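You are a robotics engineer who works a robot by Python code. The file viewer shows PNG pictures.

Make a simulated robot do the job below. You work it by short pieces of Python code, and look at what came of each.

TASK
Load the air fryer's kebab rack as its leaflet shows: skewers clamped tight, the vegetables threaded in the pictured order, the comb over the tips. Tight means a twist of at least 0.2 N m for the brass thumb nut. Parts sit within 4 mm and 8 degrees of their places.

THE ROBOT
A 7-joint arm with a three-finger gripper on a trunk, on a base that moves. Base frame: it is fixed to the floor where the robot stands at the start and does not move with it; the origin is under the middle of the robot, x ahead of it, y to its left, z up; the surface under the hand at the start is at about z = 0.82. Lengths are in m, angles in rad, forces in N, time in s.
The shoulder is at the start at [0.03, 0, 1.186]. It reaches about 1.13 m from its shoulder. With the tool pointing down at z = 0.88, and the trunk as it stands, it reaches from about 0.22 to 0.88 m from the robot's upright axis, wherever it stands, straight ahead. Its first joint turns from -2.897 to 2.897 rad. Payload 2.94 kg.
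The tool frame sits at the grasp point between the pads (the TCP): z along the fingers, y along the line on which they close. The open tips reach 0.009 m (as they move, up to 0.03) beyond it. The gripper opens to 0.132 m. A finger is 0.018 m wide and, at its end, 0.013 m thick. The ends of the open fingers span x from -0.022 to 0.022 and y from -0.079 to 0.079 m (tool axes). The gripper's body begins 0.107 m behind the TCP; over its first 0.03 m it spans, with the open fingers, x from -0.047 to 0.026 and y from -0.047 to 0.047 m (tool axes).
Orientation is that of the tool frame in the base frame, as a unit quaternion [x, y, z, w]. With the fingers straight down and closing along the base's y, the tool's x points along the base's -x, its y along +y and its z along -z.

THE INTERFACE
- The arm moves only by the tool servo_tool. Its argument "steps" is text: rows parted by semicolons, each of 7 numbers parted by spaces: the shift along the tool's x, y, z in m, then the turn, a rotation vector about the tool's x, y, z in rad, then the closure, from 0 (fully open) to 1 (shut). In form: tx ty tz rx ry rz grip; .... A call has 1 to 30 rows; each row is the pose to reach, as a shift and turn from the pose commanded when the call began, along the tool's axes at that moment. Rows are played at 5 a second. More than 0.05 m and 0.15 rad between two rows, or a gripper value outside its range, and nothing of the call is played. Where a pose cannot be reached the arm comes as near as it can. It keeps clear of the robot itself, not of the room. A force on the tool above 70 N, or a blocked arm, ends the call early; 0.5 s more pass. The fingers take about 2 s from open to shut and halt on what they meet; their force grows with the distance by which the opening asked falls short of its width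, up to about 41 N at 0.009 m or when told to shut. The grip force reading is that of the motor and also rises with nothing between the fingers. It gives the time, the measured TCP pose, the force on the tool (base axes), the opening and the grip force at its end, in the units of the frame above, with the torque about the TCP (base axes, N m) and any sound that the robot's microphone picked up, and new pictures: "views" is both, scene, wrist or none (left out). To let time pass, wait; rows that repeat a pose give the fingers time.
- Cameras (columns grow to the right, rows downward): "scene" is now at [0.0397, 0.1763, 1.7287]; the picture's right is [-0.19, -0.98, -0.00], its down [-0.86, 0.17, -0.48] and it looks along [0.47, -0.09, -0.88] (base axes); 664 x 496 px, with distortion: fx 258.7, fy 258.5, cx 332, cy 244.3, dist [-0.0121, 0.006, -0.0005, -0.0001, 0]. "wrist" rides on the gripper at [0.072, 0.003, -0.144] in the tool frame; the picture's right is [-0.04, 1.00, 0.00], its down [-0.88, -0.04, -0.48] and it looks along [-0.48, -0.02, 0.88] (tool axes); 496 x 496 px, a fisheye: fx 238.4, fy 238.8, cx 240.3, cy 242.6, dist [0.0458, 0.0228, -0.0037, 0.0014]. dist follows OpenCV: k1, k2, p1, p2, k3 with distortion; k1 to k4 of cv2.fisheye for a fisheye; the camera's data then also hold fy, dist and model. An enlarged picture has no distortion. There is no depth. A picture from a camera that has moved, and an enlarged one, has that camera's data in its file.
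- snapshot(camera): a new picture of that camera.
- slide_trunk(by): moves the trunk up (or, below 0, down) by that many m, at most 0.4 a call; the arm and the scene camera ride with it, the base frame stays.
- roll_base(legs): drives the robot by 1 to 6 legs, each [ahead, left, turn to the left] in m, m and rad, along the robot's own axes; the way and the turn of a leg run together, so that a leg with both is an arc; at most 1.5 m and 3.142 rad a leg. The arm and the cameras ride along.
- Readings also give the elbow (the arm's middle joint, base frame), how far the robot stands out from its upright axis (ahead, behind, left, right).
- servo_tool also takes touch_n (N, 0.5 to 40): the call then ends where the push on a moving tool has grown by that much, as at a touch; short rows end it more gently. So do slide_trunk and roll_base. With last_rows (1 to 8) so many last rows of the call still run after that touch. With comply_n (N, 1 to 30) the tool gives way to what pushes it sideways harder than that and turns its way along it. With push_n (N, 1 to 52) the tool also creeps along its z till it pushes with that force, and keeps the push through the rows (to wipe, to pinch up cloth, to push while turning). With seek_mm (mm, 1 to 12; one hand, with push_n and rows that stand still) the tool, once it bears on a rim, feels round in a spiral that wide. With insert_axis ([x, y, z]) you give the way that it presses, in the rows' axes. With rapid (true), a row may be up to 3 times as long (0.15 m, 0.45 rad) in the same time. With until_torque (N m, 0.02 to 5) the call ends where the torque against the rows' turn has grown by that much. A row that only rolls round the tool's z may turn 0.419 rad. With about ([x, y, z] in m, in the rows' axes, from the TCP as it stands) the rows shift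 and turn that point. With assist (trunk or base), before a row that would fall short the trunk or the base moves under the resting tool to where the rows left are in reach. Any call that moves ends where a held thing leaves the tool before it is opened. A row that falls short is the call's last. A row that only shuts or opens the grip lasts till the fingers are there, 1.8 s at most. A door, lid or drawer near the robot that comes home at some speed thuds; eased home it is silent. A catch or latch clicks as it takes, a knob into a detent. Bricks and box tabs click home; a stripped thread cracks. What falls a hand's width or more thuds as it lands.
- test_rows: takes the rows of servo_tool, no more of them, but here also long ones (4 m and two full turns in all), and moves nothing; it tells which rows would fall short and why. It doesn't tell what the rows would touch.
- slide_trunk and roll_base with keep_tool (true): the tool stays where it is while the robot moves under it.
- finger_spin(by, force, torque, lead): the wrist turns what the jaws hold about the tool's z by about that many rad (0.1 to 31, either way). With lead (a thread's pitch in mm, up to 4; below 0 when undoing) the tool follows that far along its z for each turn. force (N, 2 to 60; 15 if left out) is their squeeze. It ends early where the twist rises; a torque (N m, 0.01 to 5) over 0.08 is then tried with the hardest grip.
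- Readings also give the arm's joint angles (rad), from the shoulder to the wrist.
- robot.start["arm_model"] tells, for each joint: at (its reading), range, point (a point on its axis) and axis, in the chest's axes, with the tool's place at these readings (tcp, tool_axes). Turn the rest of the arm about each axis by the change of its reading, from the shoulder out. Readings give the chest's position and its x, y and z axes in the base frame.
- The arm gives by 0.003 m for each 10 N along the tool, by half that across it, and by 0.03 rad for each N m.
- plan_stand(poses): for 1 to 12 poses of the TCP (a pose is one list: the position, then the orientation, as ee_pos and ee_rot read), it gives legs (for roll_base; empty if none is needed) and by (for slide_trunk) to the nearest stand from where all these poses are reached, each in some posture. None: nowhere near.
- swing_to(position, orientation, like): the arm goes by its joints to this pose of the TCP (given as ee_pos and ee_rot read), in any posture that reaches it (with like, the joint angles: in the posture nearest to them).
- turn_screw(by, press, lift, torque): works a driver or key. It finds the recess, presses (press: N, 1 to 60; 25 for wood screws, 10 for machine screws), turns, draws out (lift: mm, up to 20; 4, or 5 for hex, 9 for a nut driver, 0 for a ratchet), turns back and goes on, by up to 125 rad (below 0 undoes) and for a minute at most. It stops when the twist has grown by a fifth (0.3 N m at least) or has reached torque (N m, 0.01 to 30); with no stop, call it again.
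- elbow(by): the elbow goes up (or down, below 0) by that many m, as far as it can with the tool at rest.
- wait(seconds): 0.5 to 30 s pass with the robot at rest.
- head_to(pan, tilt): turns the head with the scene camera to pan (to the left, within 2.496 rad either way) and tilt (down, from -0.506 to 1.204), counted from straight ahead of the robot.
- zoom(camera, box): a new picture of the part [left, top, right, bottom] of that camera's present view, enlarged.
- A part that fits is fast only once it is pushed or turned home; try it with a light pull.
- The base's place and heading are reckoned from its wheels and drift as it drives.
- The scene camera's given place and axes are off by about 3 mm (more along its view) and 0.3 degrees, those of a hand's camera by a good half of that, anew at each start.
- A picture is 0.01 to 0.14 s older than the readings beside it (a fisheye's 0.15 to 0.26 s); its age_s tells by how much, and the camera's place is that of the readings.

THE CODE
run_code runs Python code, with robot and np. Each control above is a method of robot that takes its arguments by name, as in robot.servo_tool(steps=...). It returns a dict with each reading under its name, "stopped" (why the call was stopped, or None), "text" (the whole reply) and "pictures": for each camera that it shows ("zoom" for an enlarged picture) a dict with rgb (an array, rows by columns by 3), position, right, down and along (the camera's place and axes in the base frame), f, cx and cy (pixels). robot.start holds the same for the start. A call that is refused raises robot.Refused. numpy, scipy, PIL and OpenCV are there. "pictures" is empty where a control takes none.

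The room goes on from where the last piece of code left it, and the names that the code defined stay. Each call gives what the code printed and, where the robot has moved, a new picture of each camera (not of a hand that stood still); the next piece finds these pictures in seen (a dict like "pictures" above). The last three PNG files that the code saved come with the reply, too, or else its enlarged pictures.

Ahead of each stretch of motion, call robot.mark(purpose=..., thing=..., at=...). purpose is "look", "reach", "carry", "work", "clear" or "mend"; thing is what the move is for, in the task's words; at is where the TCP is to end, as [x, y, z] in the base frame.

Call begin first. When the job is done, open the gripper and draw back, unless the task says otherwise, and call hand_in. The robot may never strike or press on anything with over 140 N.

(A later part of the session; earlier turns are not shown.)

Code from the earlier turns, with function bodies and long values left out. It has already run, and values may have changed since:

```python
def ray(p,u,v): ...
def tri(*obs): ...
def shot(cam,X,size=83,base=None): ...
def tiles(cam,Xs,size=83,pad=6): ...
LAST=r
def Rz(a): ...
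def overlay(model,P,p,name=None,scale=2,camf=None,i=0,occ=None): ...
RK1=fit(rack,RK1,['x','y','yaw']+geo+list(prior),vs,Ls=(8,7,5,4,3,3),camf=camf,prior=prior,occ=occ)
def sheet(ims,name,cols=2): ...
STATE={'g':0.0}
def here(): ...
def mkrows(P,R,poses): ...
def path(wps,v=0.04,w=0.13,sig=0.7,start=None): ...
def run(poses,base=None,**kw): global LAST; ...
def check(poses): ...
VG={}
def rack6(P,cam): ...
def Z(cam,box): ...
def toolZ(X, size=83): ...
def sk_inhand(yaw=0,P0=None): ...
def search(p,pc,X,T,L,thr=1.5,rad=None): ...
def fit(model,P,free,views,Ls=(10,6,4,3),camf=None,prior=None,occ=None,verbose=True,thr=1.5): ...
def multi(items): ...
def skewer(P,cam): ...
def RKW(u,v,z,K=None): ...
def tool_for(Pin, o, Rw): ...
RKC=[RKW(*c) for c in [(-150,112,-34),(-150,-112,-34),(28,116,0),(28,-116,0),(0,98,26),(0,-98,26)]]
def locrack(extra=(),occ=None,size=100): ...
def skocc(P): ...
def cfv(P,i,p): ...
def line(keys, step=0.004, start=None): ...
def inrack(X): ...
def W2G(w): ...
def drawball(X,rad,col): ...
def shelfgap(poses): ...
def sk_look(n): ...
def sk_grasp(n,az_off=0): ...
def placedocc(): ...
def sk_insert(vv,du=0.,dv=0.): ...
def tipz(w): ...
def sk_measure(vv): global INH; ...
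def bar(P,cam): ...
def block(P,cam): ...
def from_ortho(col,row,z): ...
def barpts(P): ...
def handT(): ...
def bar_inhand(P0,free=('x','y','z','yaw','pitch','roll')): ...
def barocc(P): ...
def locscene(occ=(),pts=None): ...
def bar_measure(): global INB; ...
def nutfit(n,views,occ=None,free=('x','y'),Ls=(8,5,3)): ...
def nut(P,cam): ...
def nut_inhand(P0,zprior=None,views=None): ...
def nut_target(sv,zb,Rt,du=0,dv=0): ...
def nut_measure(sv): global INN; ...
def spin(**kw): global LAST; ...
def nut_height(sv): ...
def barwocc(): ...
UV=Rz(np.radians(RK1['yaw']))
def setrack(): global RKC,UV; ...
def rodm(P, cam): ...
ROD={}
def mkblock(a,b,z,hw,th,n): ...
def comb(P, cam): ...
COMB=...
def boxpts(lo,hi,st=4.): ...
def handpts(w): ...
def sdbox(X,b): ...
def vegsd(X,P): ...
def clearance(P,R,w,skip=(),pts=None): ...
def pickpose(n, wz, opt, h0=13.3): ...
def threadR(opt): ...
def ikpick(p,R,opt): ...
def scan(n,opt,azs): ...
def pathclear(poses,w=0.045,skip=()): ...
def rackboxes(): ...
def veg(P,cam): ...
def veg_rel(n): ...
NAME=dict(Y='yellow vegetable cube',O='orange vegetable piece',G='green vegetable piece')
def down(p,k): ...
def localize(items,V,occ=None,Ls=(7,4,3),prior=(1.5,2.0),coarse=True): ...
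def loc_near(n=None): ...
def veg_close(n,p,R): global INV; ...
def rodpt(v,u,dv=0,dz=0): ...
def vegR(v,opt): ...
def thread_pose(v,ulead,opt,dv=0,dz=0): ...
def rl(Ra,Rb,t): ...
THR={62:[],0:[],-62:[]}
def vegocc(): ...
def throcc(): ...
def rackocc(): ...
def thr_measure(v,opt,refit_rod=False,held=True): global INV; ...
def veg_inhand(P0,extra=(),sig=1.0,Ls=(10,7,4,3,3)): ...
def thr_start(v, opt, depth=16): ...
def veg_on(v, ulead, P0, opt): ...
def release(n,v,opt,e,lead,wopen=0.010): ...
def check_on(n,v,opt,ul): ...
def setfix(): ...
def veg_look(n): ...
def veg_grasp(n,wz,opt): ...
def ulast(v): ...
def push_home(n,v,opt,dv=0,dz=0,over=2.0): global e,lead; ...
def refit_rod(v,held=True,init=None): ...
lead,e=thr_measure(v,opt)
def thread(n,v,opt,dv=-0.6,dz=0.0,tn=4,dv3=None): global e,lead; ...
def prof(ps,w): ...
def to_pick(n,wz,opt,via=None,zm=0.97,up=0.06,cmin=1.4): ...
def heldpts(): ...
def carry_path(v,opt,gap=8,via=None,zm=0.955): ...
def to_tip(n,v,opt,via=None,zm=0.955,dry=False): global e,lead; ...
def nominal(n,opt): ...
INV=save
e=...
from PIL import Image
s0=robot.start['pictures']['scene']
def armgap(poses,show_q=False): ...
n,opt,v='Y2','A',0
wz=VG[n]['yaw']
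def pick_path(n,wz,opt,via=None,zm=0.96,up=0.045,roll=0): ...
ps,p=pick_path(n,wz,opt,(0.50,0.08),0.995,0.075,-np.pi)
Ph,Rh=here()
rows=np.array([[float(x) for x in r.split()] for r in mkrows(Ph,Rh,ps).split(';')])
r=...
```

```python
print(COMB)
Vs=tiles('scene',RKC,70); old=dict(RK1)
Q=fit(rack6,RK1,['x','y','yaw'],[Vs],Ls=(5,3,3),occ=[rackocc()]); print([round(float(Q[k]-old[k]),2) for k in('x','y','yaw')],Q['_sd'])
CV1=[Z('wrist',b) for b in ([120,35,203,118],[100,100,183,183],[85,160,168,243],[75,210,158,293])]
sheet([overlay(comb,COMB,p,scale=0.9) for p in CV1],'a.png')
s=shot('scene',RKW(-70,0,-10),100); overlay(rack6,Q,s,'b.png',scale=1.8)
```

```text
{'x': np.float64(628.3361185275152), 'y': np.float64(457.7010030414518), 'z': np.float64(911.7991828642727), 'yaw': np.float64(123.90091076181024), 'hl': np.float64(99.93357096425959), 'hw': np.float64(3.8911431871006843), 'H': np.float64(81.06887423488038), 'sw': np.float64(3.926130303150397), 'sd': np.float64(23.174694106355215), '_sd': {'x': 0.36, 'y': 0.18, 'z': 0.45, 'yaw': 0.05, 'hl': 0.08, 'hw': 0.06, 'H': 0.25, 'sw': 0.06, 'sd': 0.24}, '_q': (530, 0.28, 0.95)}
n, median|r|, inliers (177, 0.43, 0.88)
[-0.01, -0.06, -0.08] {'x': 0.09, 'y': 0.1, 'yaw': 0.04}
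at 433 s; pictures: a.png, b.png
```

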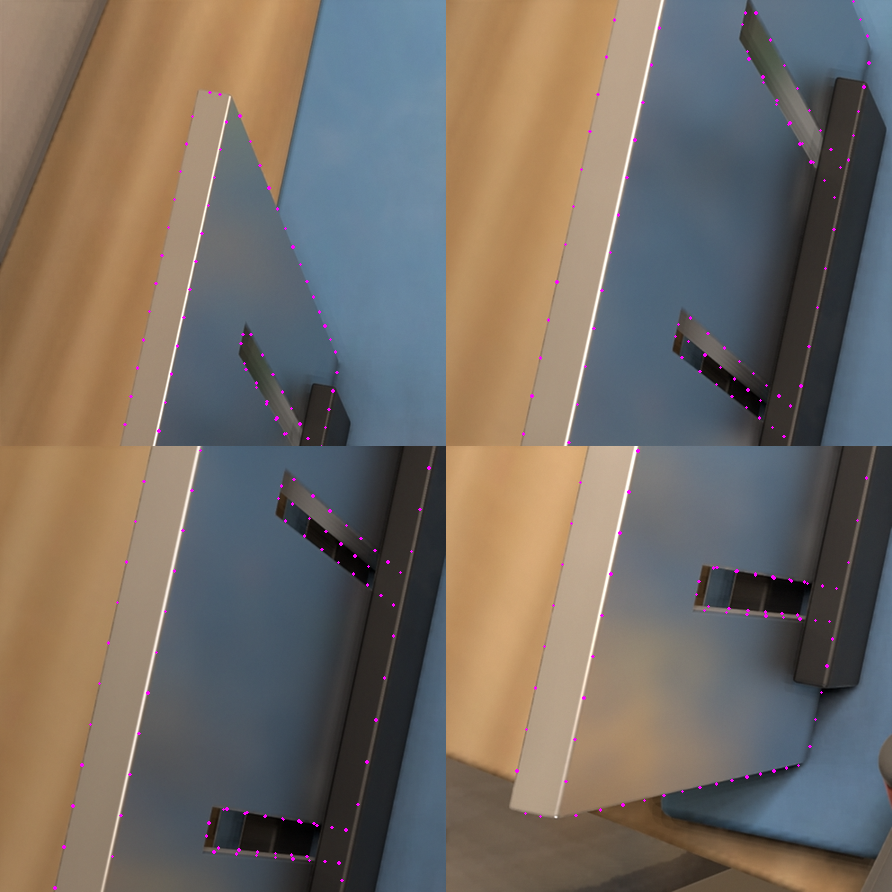

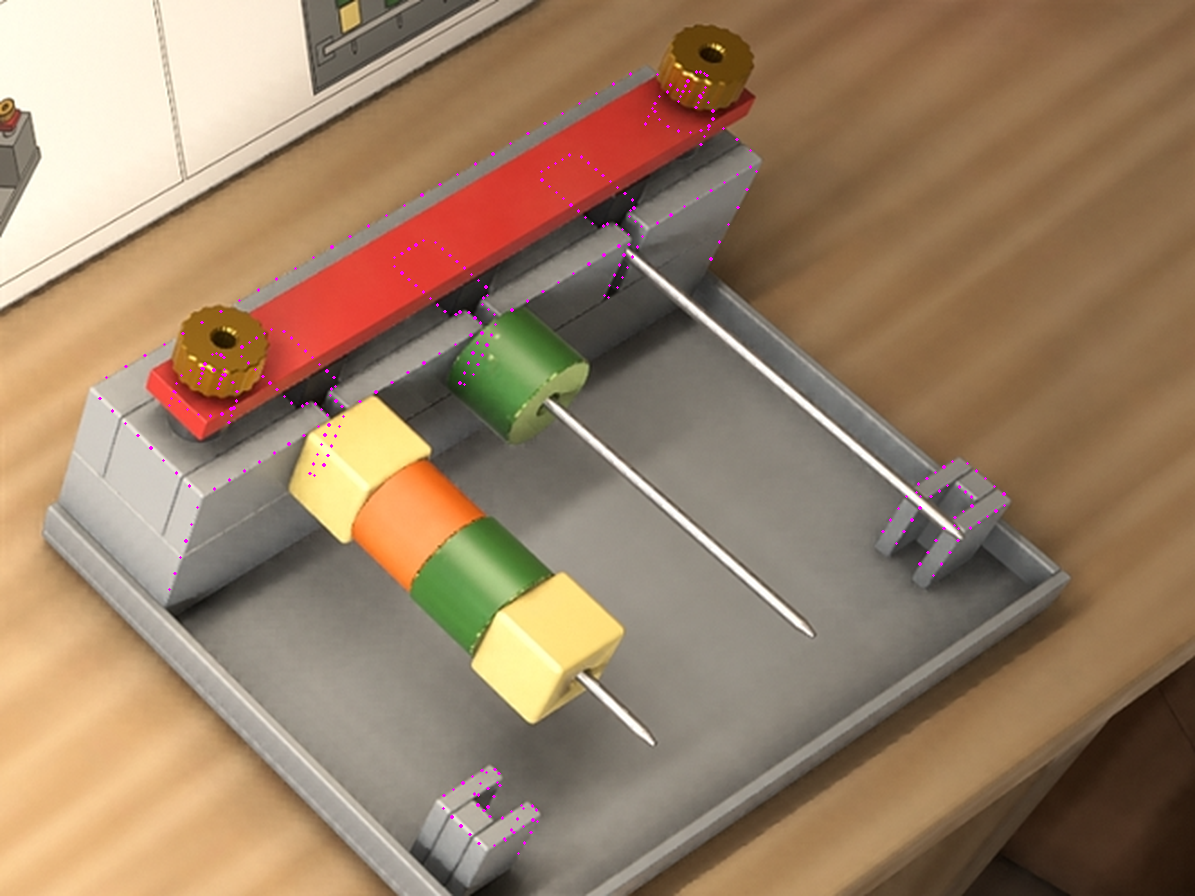

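```python
wz=VG[n]['yaw']; ok=veg_grasp(n,wz,opt); print(ok)
```

```text
clear at grip (np.float64(8.1), 'B2')
t 436.8 stop=None | P [520.6 440.5 869.7] F [0.0, 0.0, 0.0] T [0.0, 0.0, 0.01] w 0.0397 gf 0.1 | q [-0.93  0.6   0.23  1.46 -0.62  1.02 -1.07] elbow [0.22 0.26 1.35] trunk -0.108 | err mm [-0.2  0.8 -0.7] mrad [-3.5  7.5 -5.5]
   > joints allow a turn about the tool's z of: [4.014, -1.92]
localize (212, 0.9, 0.67) shift [ 1.  -0.3  0.5] rot [-0.3  2.  -0.5] -> P [521.5 440.1 870.3]
left to go, world [-0.7841 -0.5221  0.1635]
t 440.1 stop=None | P [520.4 440.7 869.8] F [0.3, 0.9, -0.2] T [-0.03, -0.02, 0.02] w 0.0259 gf 20.1 | q [-0.93  0.6   0.23  1.46 -0.62  1.02 -1.07] elbow [0.22 0.26 1.35] trunk -0.108 | err mm [-1.1  0.5 -0.4] mrad [-0.8 -0.7  0.4]
   > mean force: [0.07, -0.04, 0.15]
   > joints allow a turn about the tool's z of: [4.014, -1.92]
localize (161, 0.74, 0.74) shift [ 0.4 -0.3  0.6] rot [ 0.1 -1.4  1.8] -> P [520.8 440.4 870.4]
{'x': -0.36, 'y': -0.46, 'z': -15.85, 'yaw': 0.24, 'pitch': 29.87, 'roll': 0.6}
n, median|r|, inliers (60, 0.29, 0.95)
{'x': 0.28, 'y': -0.0, 'z': -14.15, 'pitch': 30.19, 'roll': 0.13, 'yaw': 0.39}
True
at 442 s; pictures: scene, wrist, a.png
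```

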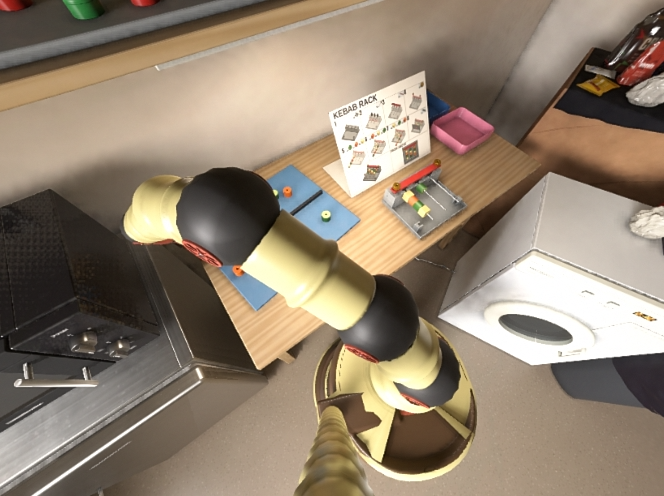

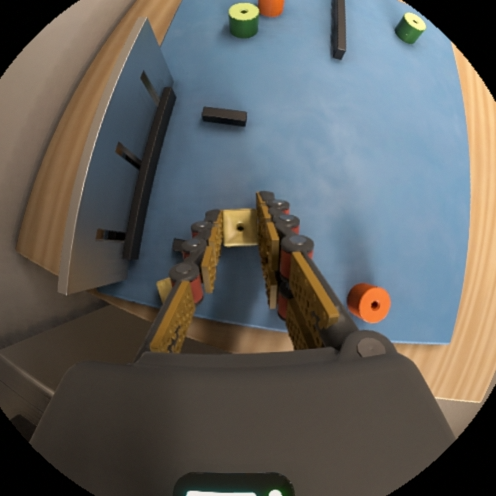

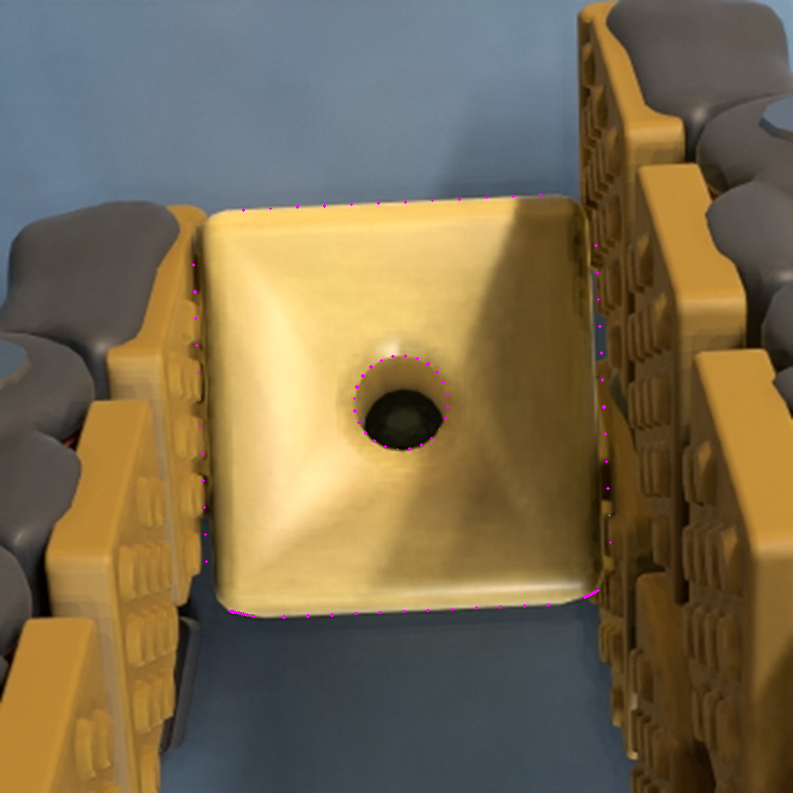

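```python
INV.update(z=-15.2,x=-0.1,yaw=0.1,roll=0.1,pitch=30.0)
setfix(); ps,pt=carry_path(v,opt,via=(0.47,0.02),zm=0.965); print(armgap(ps,True)); to_tip(n,v,opt,via=(0.47,0.02),zm=0.965,dry=True)
P_,R_=ps[-1][:2]; print('camera',(P_+R_@np.array([.072,.003,-.144])).round(3),'lowest hand z',(P_+handpts(.026)@R_.T)[:,2].min())
P_,R_=thread_pose(v,ulast(v),opt); X=P_+handpts(.026)@R_.T; print(X[X[:,2].argmin()],inrack(X[X[:,2].argmin()]))
```

```text
[[-0.93  0.6   0.23  1.45 -0.62  1.03 -1.09]
 [-0.92  0.57  0.22  1.46 -0.6   1.05 -1.1 ]
 [-0.9   0.5   0.23  1.53 -0.59  1.01 -1.08]
 [-0.85  0.4   0.26  1.63 -0.59  0.91 -1.02]
 [-0.79  0.3   0.29  1.74 -0.58  0.82 -0.97]
 [-0.73  0.21  0.31  1.84 -0.56  0.72 -0.94]
 [-0.65  0.12  0.33  1.93 -0.54  0.63 -0.93]
 [-0.57  0.04  0.34  2.02 -0.49  0.54 -0.95]
 [-0.47 -0.03  0.34  2.1  -0.41  0.45 -1.02]
 [-0.35 -0.09  0.32  2.17 -0.26  0.38 -1.16]
 [-0.22 -0.13  0.3   2.24 -0.01  0.32 -1.42]
 [-0.08 -0.17  0.31  2.28  0.32  0.31 -1.77]
 [ 0.07 -0.24  0.37  2.27  0.63  0.36 -2.1 ]
 [ 0.23 -0.29  0.46  2.25  0.86  0.43 -2.36]
 [ 0.39 -0.31  0.54  2.21  1.02  0.53 -2.53]
 [ 0.55 -0.3   0.59  2.18  1.11  0.64 -2.64]
 [ 0.69 -0.26  0.62  2.14  1.16  0.74 -2.7 ]
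 [ 0.82 -0.2   0.64  2.09  1.19  0.83 -2.72]
 [ 0.93 -0.13  0.66  2.04  1.21  0.92 -2.72]
 [ 1.03 -0.05  0.66  1.98  1.22  0.99 -2.69]
 [ 1.11  0.03  0.66  1.92  1.23  1.06 -2.65]
 [ 1.17  0.11  0.65  1.86  1.24  1.12 -2.6 ]
 [ 1.19  0.16  0.66  1.82  1.27  1.13 -2.59]
 [ 1.17  0.19  0.68  1.81  1.3   1.11 -2.62]
 [ 1.15  0.19  0.68  1.81  1.32  1.1  -2.62]
 [ 1.14  0.2   0.68  1.81  1.33  1.1  -2.62]]
(0.079, 'mw', 2)
clear [(3.3, 'B2'), (19.0, 'B2'), (41.1, 'B2'), (64.7, 'B1'), (74.6, 'B1'), (96.4, 'B1'), (83.2, 'rail'), (79.5, 'rail'), (88.8, 'G2'), (74.2, 'G2'), (68.4, 'G2'), (77.1, 'G2'), (97.0, 'G2'), (122.0, 'G2'), (108.3, 'nut1'), (87.4, 'nut1'), (79.0, 'thr62'), (48.2, 'thr62'), (24.8, 'thr62'), (20.7, 'thr62'), (24.5, 'rod62'), (33.1, 'rod0'), (30.7, 'rod0'), (20.8, 'rod0'), (11.1, 'rod0'), (7.4, 'rod0')] shelf (0.066, array([ 1.14,  0.2 ,  0.68,  1.81,  1.33,  1.1 , -2.62]))
NOT MOVED
camera [ 0.285 -0.381  0.897] lowest hand z 0.8529018143328493
[ 0.5448 -0.2536  0.8525] [-73.6074  13.2463 -35.7855]
at 442 s; pictures: none, as the robot has not moved
```

```python
z1=Z('scene',[420,150,664,370]); Image.fromarray(z1['rgb']).resize((z1['rgb'].shape[1]*2,z1['rgb'].shape[0]*2),Image.BICUBIC).save('a.png'); print(z1['rgb'].shape)
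Image.fromarray(s0['rgb']).crop((400,150,664,380)).resize((264*5,230*5),Image.BICUBIC).save('b.png')
```

```text
(498, 664, 3)
at 445 s; pictures: a.png, b.png
```

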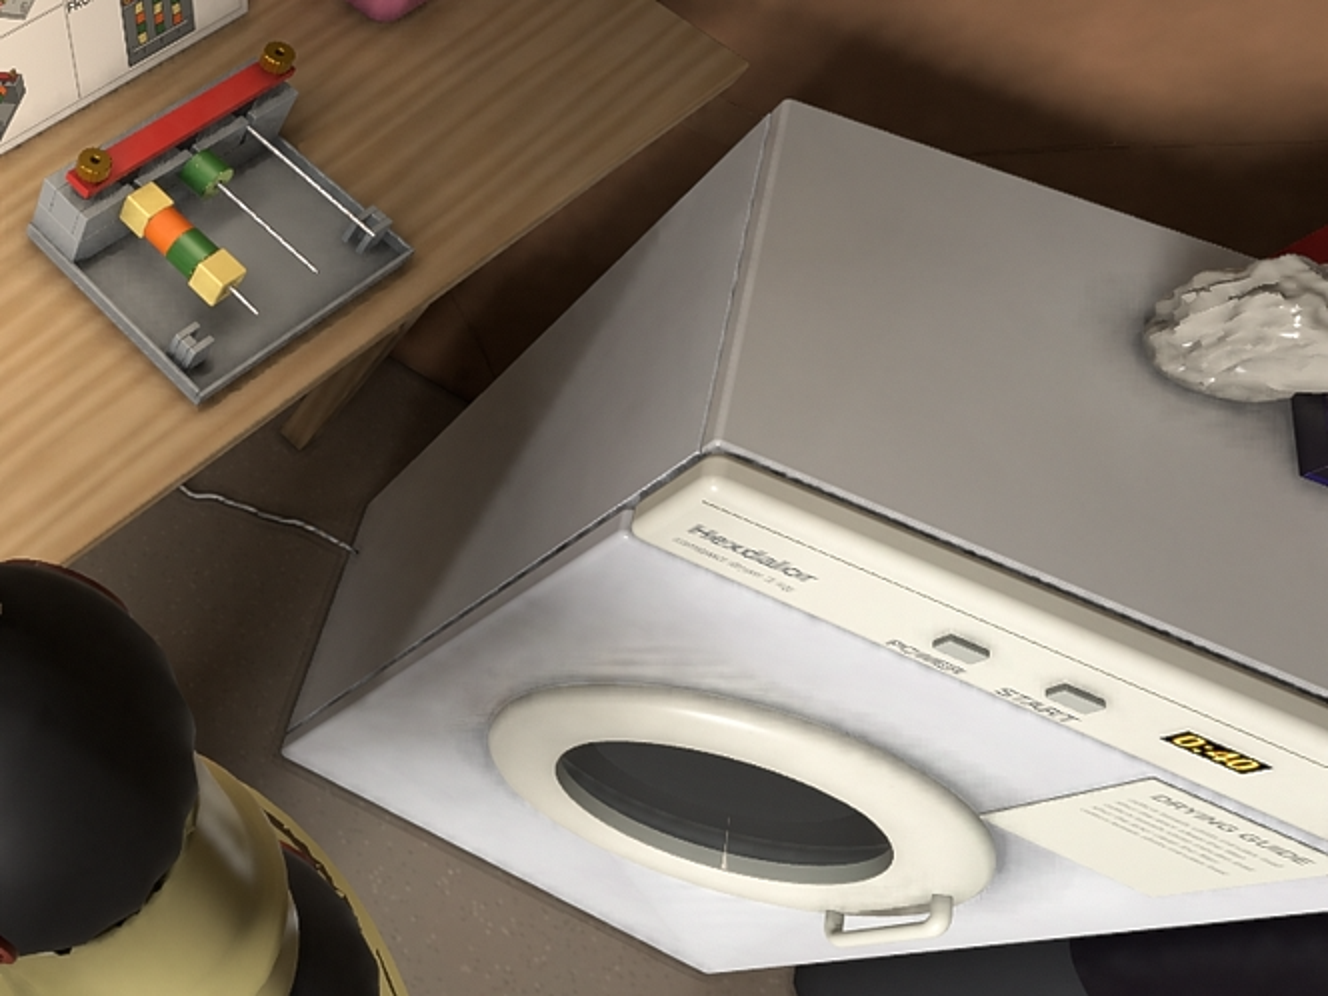

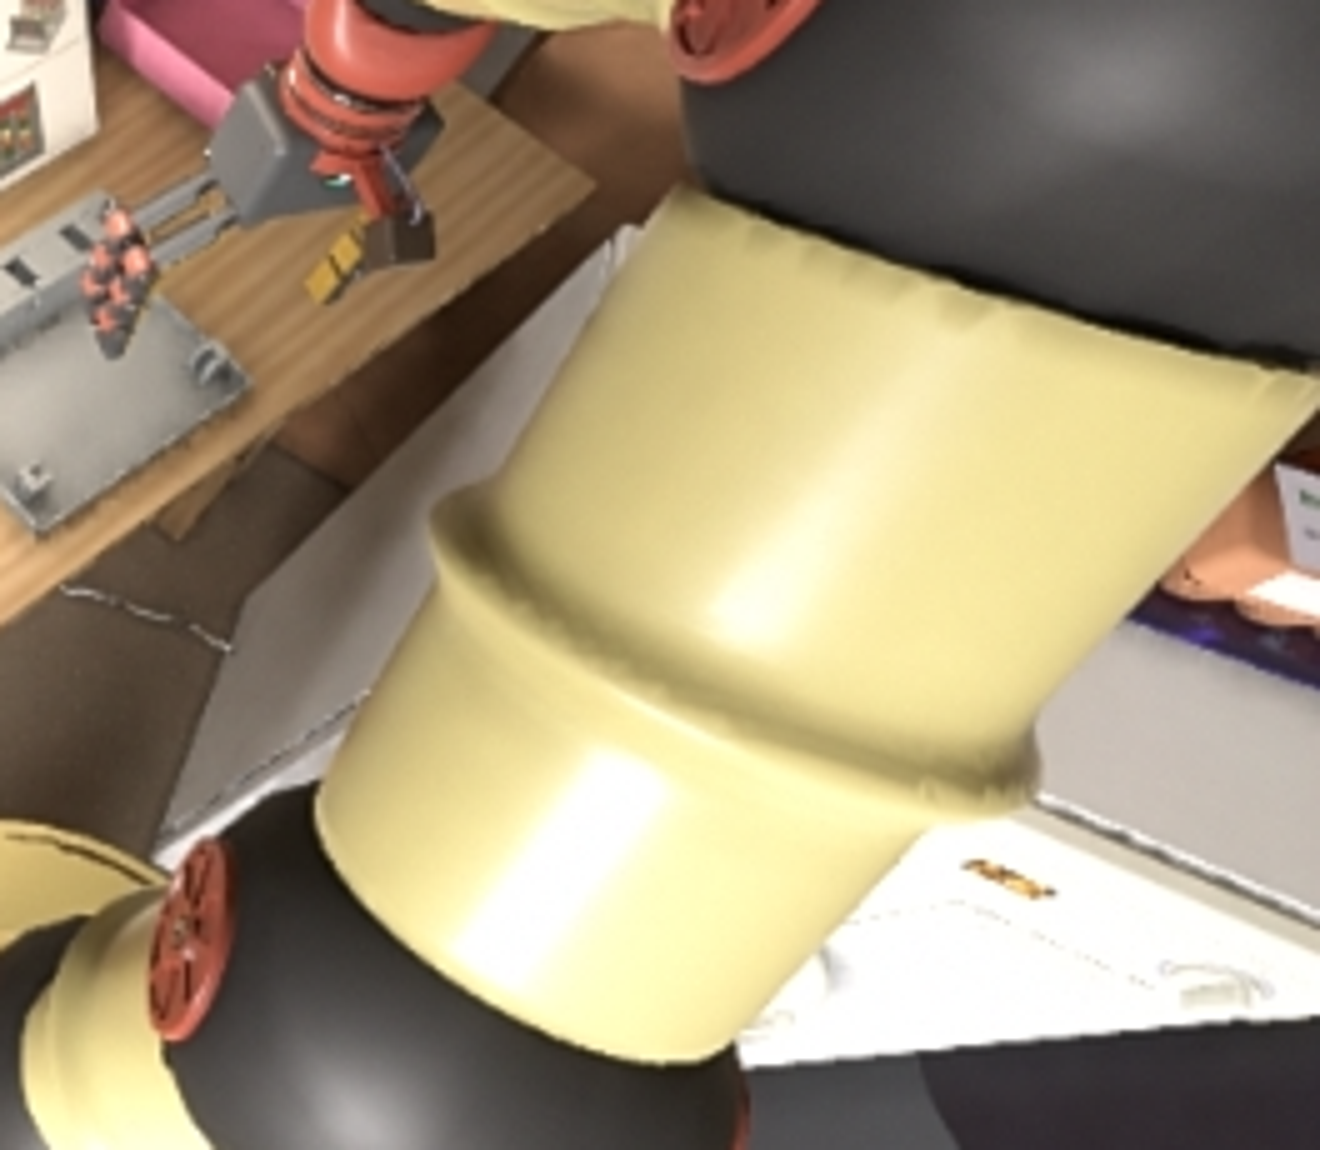

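```python
kk=z1['rgb'].shape[1]/1328
f1=lambda a:(z1,(a[0]+.5)*kk-.5,(a[1]+.5)*kk-.5); f0=lambda b:(s0,400+(b[0]+.5)/5-.5,150+(b[1]+.5)/5-.5)
print('top back',tri(f1((786,100)),f0((627,225)))); print('bottom back',tri(f1((373,498)),f0((245,597)))); print('display',tri(f1((1215,752)),f0((1008,880))))
o,d=ray(*f1((373,498))); B=o+d*(0.01-o[2])/d[2]; o,d=ray(*f1((786,100))); t=np.linalg.lstsq(d[:2,None],B[:2]-o[:2],rcond=None)[0][0]; print(B,o+t*d)
zt=(o+t*d)[2]
for a in((718,442),(1328,695)): o,d=ray(*f1(a)); print(o+d*(zt-o[2])/d[2])
```

```text
top back (array([ 0.602 , -0.8022,  0.8389]), [np.float64(0.78), np.float64(0.78)])
bottom back (array([ 0.5455, -0.6908,  0.1913]), [np.float64(1.59), np.float64(1.59)])
display (array([ 0.0397, -0.7865,  0.8004]), [np.float64(0.08), np.float64(0.08)])
[ 0.6096 -0.8054  0.01  ] [ 0.6046 -0.8083  0.8346]
[ 0.3062 -0.5564  0.8346]
[ 0.0579 -0.8464  0.8346]
at 445 s; pictures: none, as the robot has not moved
```

```python
def to_tip(n,v,opt,via=None,zm=0.955,dry=False,measure=True):
    global lead,e
    setfix(); ps,pt=carry_path(v,opt,via=via,zm=zm); pts=np.concatenate([handpts(LAST['width']),heldpts()])
    pr=[clearance(p,R,0,(),pts) for p,R,g in ps]; c=min(pr[2:-1],key=lambda c:c[0]); sg=shelfgap(ps); ag=armgap(ps); print('clear',pr[:2],c,'shelf',sg,'arm',ag)
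    if dry or c[0]<5 or sg[0]<0.015 or ag[0]<0.015 or not check(ps): print('NOT MOVED'); return False
    robot.mark(purpose='carry',thing=NAME[n[0]],at=list(thread_pose(v,ulast(v),opt)[0])); r=run(ps)
    if measure: lead,e=thr_measure(v,opt)
    return r['stopped'] is None
ok=to_tip(n,v,opt,via=(0.46,0.02),zm=0.965); print(ok)
w2=shot('wrist',RKW(-80,0,-10),220); overlay(multi([(rack6,RK1)]+[(rodm,ROD[k]) for k in ROD]),{},w2,'b.png',scale=2)
```

```text
clear [(np.float64(3.3), 'B2'), (np.float64(19.0), 'B2')] (np.float64(11.2), 'rod0') shelf (0.066, array([ 1.14,  0.19,  0.69,  1.8 ,  1.33,  1.1 , -2.62])) arm (0.079, 'mw', 2)
26 rows: every row is in reach
t 453.4 stop=None | P [ 434.7 -320.4  883.3] F [0.0, 0.4, -0.6] T [-0.03, 0.04, -0.03] w 0.0259 gf 18.9 | q [ 1.14  0.13  0.8   1.75  1.32  1.1  -2.62] elbow [ 0.13 -0.21  1.37] trunk -0.108 | err mm [ 1.5 -2.5 -3.8] mrad [-1.2 -0.7 -2. ]
   > joints allow a turn about the tool's z of: [5.76, -0.349]
localize (150, 0.6, 0.65) shift [-3.3 -1.5  0.2] rot [1.7 1.6 1.9] -> P [ 431.4 -321.9  883.5]
scene loc (175, 0.48, 0.85) [-0.33  0.17 -0.92 -0.14  0.13 -0.55]
rod (46, 0.29, 0.83) {'v0': -0.12, 'z0': -9.01, 'v1': -0.19, 'z1': -8.18, 'ut': -154.38}
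n, median|r|, inliers (93, 0.54, 0.76)
{'x': -0.67, 'y': 0.11, 'z': -16.39, 'pitch': 30.52, 'roll': -0.2, 'yaw': 0.5}
lead u -164.3 offset v,z [-2.83 -3.47] trail [-3.06 -3.69] rot deg [-0.5  0.5  0.3]
True
at 453 s; pictures: scene, wrist, a.png, b.png
```

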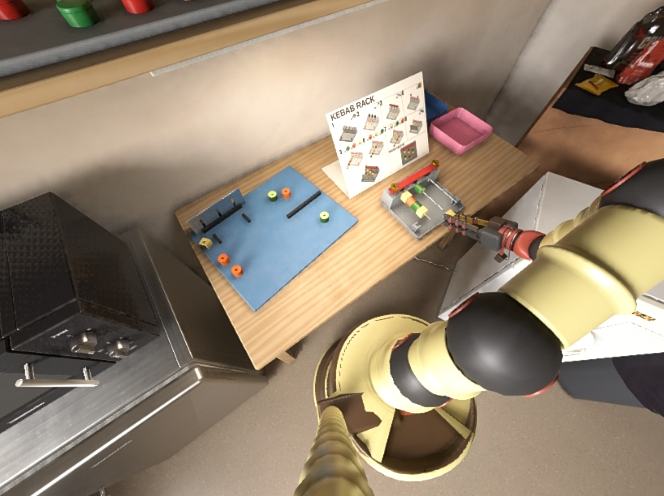

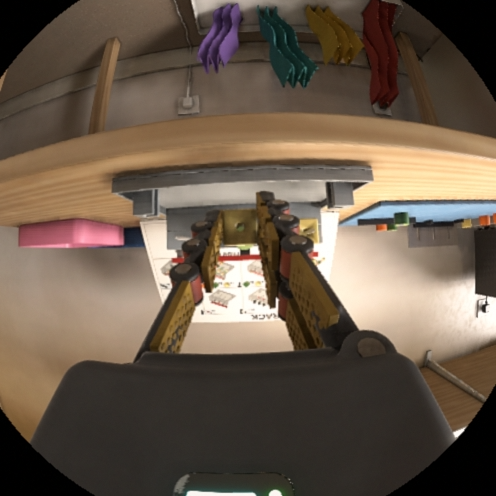

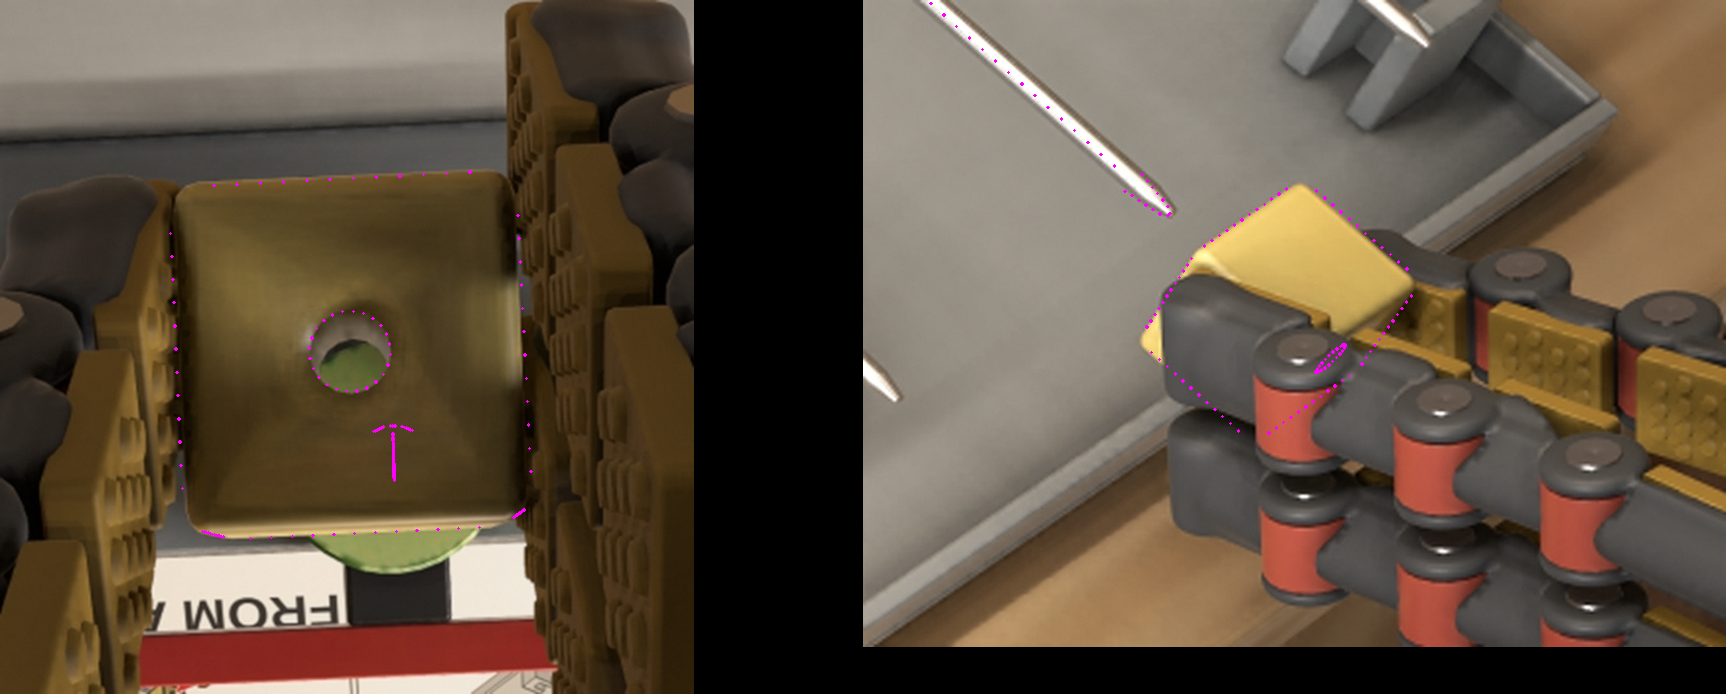

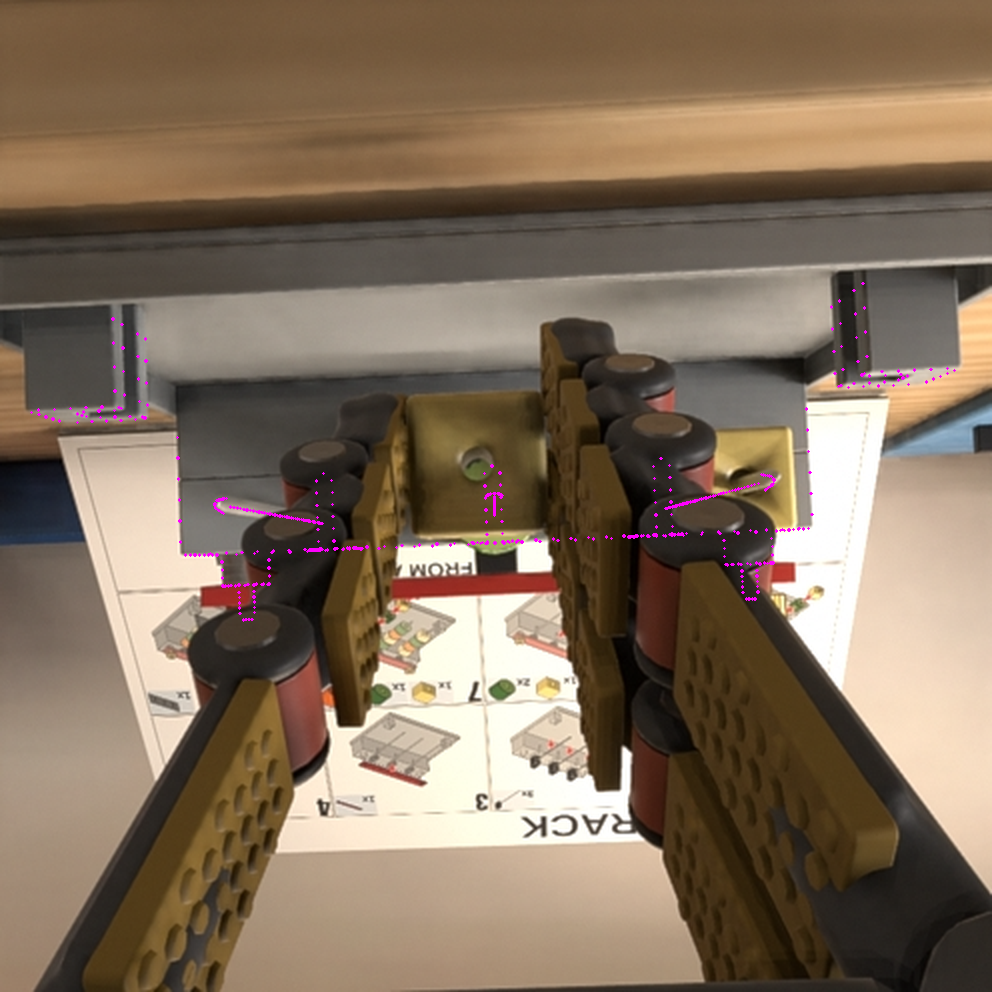

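```python
ROD[0].update(z1=-9.0,z0=-9.25,v0=0.15,v1=0.0)
ok=thread(n,v,opt,dv=-0.3,dz=0.0,tn=4,dv3=-0.6); print(ok); print(e)
```

```text
24 rows; clear (np.float64(8.1), 'thr62')
t 459.4 stop=stopped in row 24: the force on the tool changed by as much as was asked; the commanded pose now lies on the row's line, as far along as the tool got | P [ 537.3 -270.1  886.9] F [-0.4, -0.7, 0.8] T [0.02, -0.01, -0.04] w 0.0259 gf 20.2 | q [ 0.89  0.12  0.81  1.71  1.52  0.98 -2.55] elbow [ 0.18 -0.18  1.37] trunk -0.112 | err mm [-0.9  1.4  0.3] mrad [-0.8 -2.3 -2. ]
   > joints allow a turn about the tool's z of: [5.585, -0.524]
   > stopped in row 24: the force on the tool changed by as much as was asked; the commanded pose now lies on the row's line, as far along as the tool got
localize (216, 0.79, 0.68) shift [-1.1  0.1  0.4] rot [ 0.7 -0.7  2. ] -> P [ 536.2 -269.9  887.2]
scene loc (132, 0.48, 0.8) [-0.55  0.37 -0.81 -0.06 -0.01 -0.35]
rod (34, 0.54, 0.74) {'v0': -0.0, 'z0': -9.24, 'v1': -0.0, 'z1': -9.01, 'ut': -154.38}
n, median|r|, inliers (80, 0.58, 0.76)
{'x': -0.29, 'y': -0.01, 'z': -15.52, 'pitch': 29.38, 'roll': -0.42, 'yaw': 0.57}
lead u -48.4 offset v,z [1.82 0.03] trail [1.71 0.48] rot deg [-0.3 -1.   0.1]
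gap to the one before -0.8
True
[-0.      1.8242  0.0309]
at 460 s; pictures: scene, wrist, a.png
```

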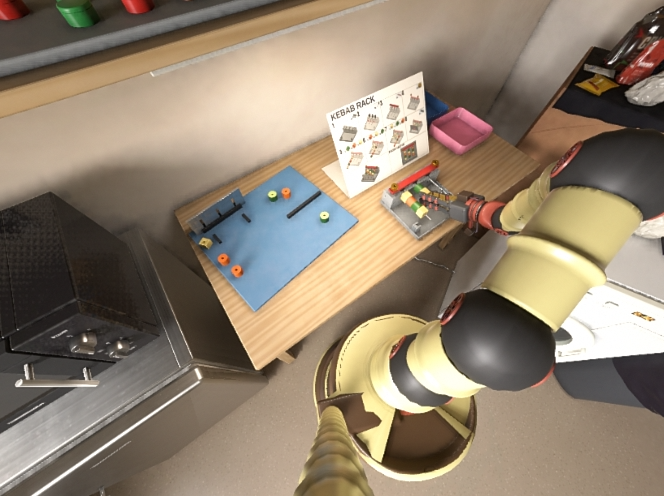

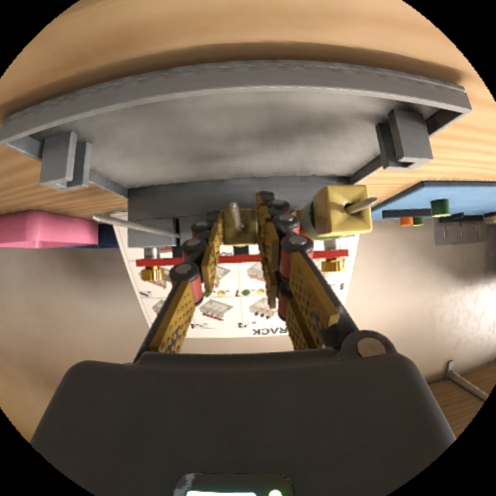

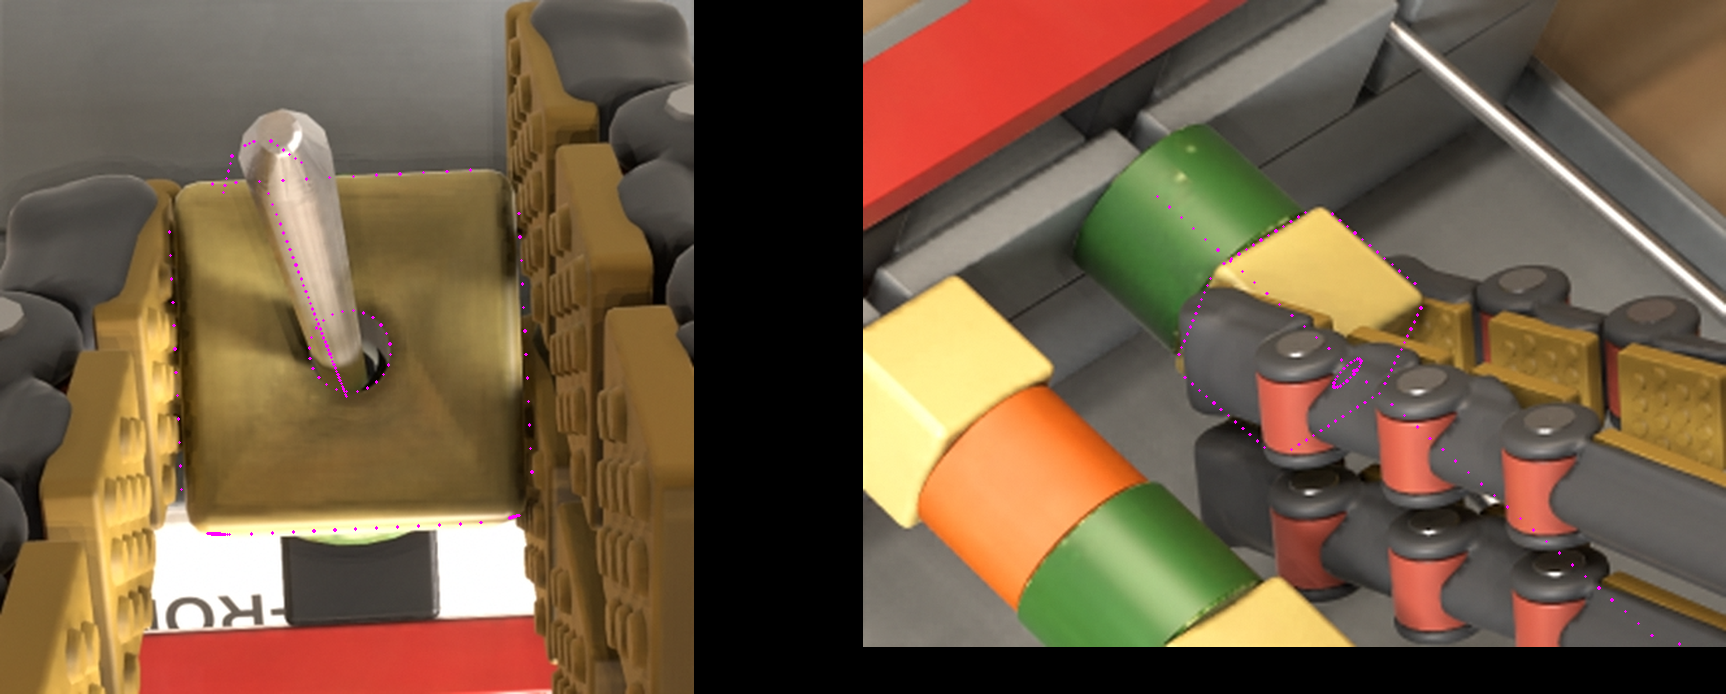

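```python
release(n,v,opt,np.array([0,2.0,0.0]),lead,wopen=0.010); print(THR[0])
```

```text
t 461.1 stop=None | P [ 537.5 -270.3  886.1] F [-0.4, -0.1, -0.1] T [-0.01, 0.02, 0.01] w 0.0365 gf 0.2 | q [ 0.89  0.13  0.81  1.71  1.52  0.98 -2.55] elbow [ 0.18 -0.18  1.37] trunk -0.112 | err mm [ 0.8  0.9 -0.3] mrad [ 0.8  2.5 -0.8]
   > joints allow a turn about the tool's z of: [5.585, -0.524]
localize (204, 0.56, 0.74) shift [-1.  -0.5 -0.7] rot [-1.2  0.2  1.3] -> P [ 536.5 -270.8  885.4]
scene loc (131, 0.46, 0.81) [-0.38  0.33 -0.77 -0.11 -0.06 -0.43]
n, median|r|, inliers (125, 0.47, 0.74)
Y2 on skewer 0 lead u -48.9 {'x': 0.44, 'y': -0.68, 'z': 0.5, 'yaw': 0.68}
[('G3', np.float64(-23.69288137486238), 25.5), ('Y2', np.float64(-48.869377959678246), np.float64(26.229146469531827))]
at 461 s; pictures: scene, wrist, a.png
```

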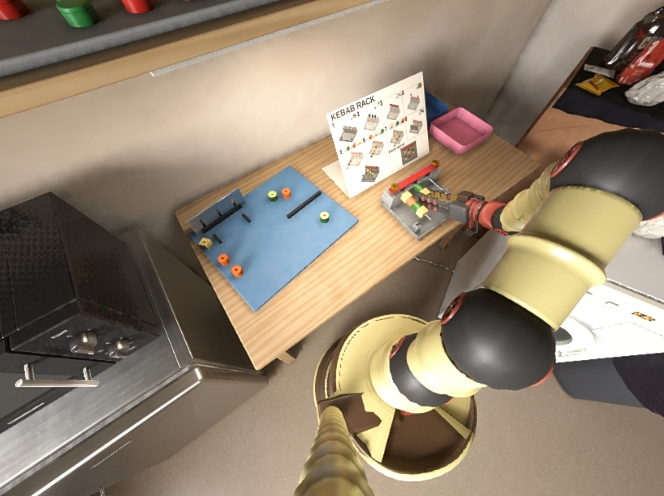

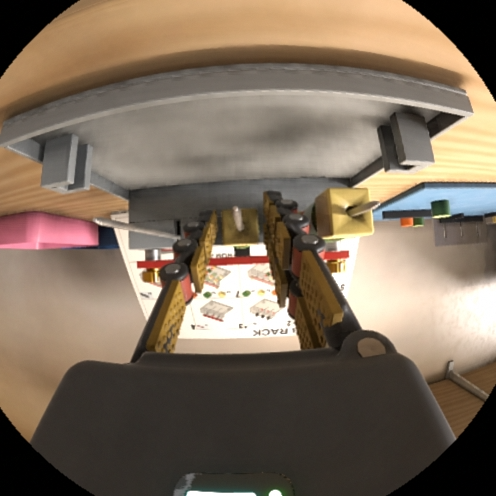

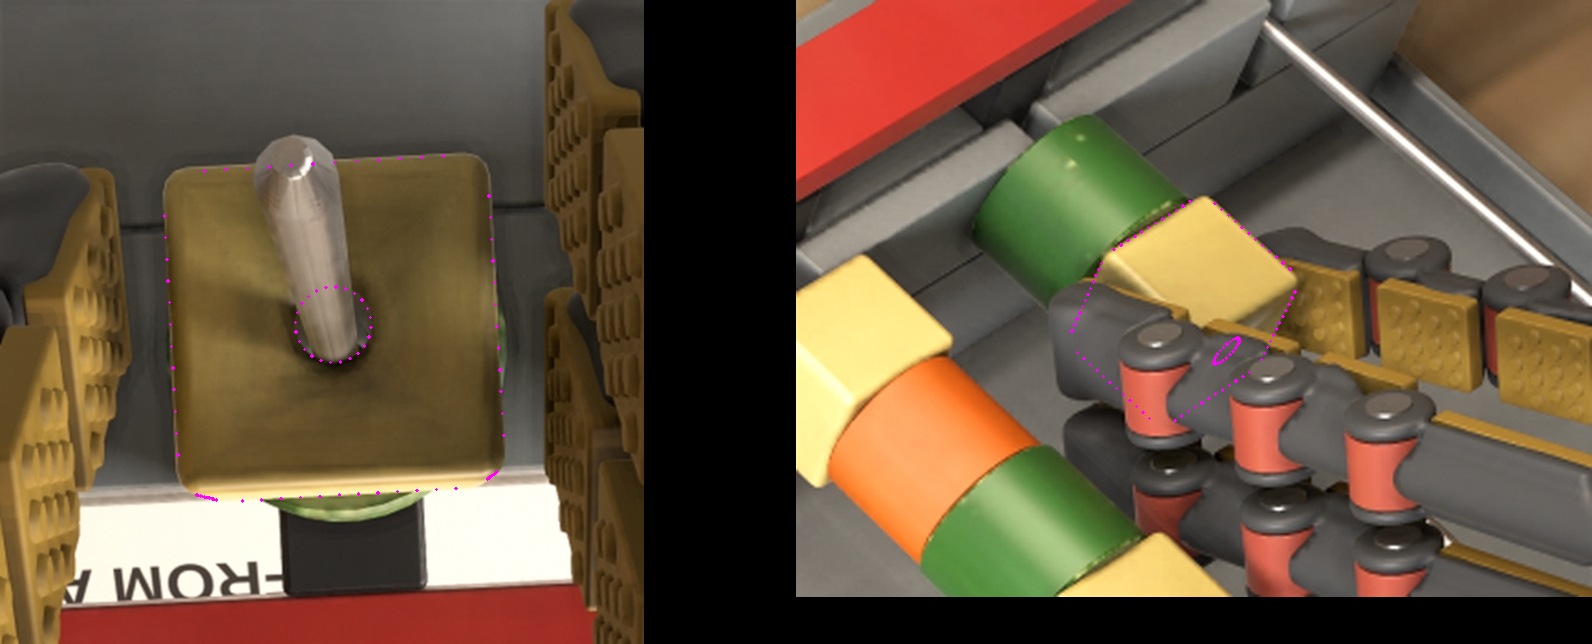

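```python
def to_pick(n,wz,opt,via=None,zm=0.97,up=0.06,cmin=1.0,dry=False):
    setfix(); ps,p=pick_path(n,wz,opt,via,zm,up); pr=prof(ps,LAST['width']); c=min(pr[1:]); c2=min(pr[4:]); sg=shelfgap(ps); ag=armgap(ps); print('clear',[(float(a),b) for a,b in pr],'shelf',sg,'arm',ag)
    if dry or c[0]<cmin or c2[0]<5 or sg[0]<0.015 or ag[0]<0.015 or not check(ps): print('NOT MOVED'); return False
    robot.mark(purpose='reach',thing=NAME[n[0]],at=list(p)); r=run(ps); return r['stopped'] is None and veg_look(n)
n,wz,opt,v='O4',-68,'A',0
ok=to_pick(n,wz,opt,via=(0.54,0.0),zm=0.98,up=0.07,dry=True)
```

```text
clear [(1.3, 'thr0'), (1.3, 'thr0'), (11.7, 'thr0'), (24.2, 'thr62'), (26.9, 'thr62'), (30.2, 'thr62'), (23.1, 'nut1'), (20.0, 'nut1'), (34.3, 'nut1'), (62.3, 'nut1'), (94.8, 'nut1'), (98.4, 'G2'), (82.1, 'G2'), (72.0, 'G2'), (66.1, 'G2'), (68.6, 'G2'), (63.8, 'rail'), (57.9, 'rail'), (46.3, 'O4'), (32.0, 'O4'), (16.9, 'O4'), (11.5, 'O4')] shelf (0.027, array([-0.53,  0.68,  0.18,  1.32, -0.58,  1.12, -1.12])) arm (0.113, 'comb', 2)
NOT MOVED
at 461 s; pictures: none, as the robot has not moved
```

```python
ok=to_pick(n,wz,opt,via=(0.53,0.0),zm=0.98,up=0.07); print(ok)
```

```text
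clear [(1.3, 'thr0'), (1.3, 'thr0'), (11.7, 'thr0'), (24.1, 'thr62'), (26.9, 'thr62'), (30.4, 'thr62'), (25.7, 'nut1'), (21.0, 'nut1'), (36.0, 'nut1'), (64.3, 'nut1'), (96.0, 'nut1'), (99.8, 'G2'), (82.5, 'G2'), (72.0, 'G2'), (65.3, 'G2'), (66.8, 'G2'), (64.3, 'rail'), (57.7, 'rail'), (46.6, 'O4'), (32.0, 'O4'), (16.9, 'O4'), (11.5, 'O4')] shelf (0.028, array([-0.53,  0.68,  0.18,  1.32, -0.58,  1.12, -1.12])) arm (0.113, 'comb', 2)
22 rows: every row is in reach
t 466.7 stop=None | P [685.2 228.  906.6] F [0.0, -0.4, -0.1] T [-0.01, 0.0, 0.0] w 0.0425 gf 0.1 | q [-0.52  0.62  0.26  1.3  -0.58  1.12 -1.13] elbow [0.32 0.16 1.34] trunk -0.112 | err mm [2.2 1.6 4.1] mrad [ 5.4 -1.8  1.6]
   > joints allow a turn about the tool's z of: [4.189, -1.745]
localize (347, 0.92, 0.61) shift [ 1.4 -0.  -1.2] rot [-0.6  2.1 -2.8] -> P [686.6 228.  905.4]
n, median|r|, inliers (95, 0.77, 0.64)
O4 change [0.11, 0.0]
True
at 467 s; pictures: scene, wrist, a.png
```

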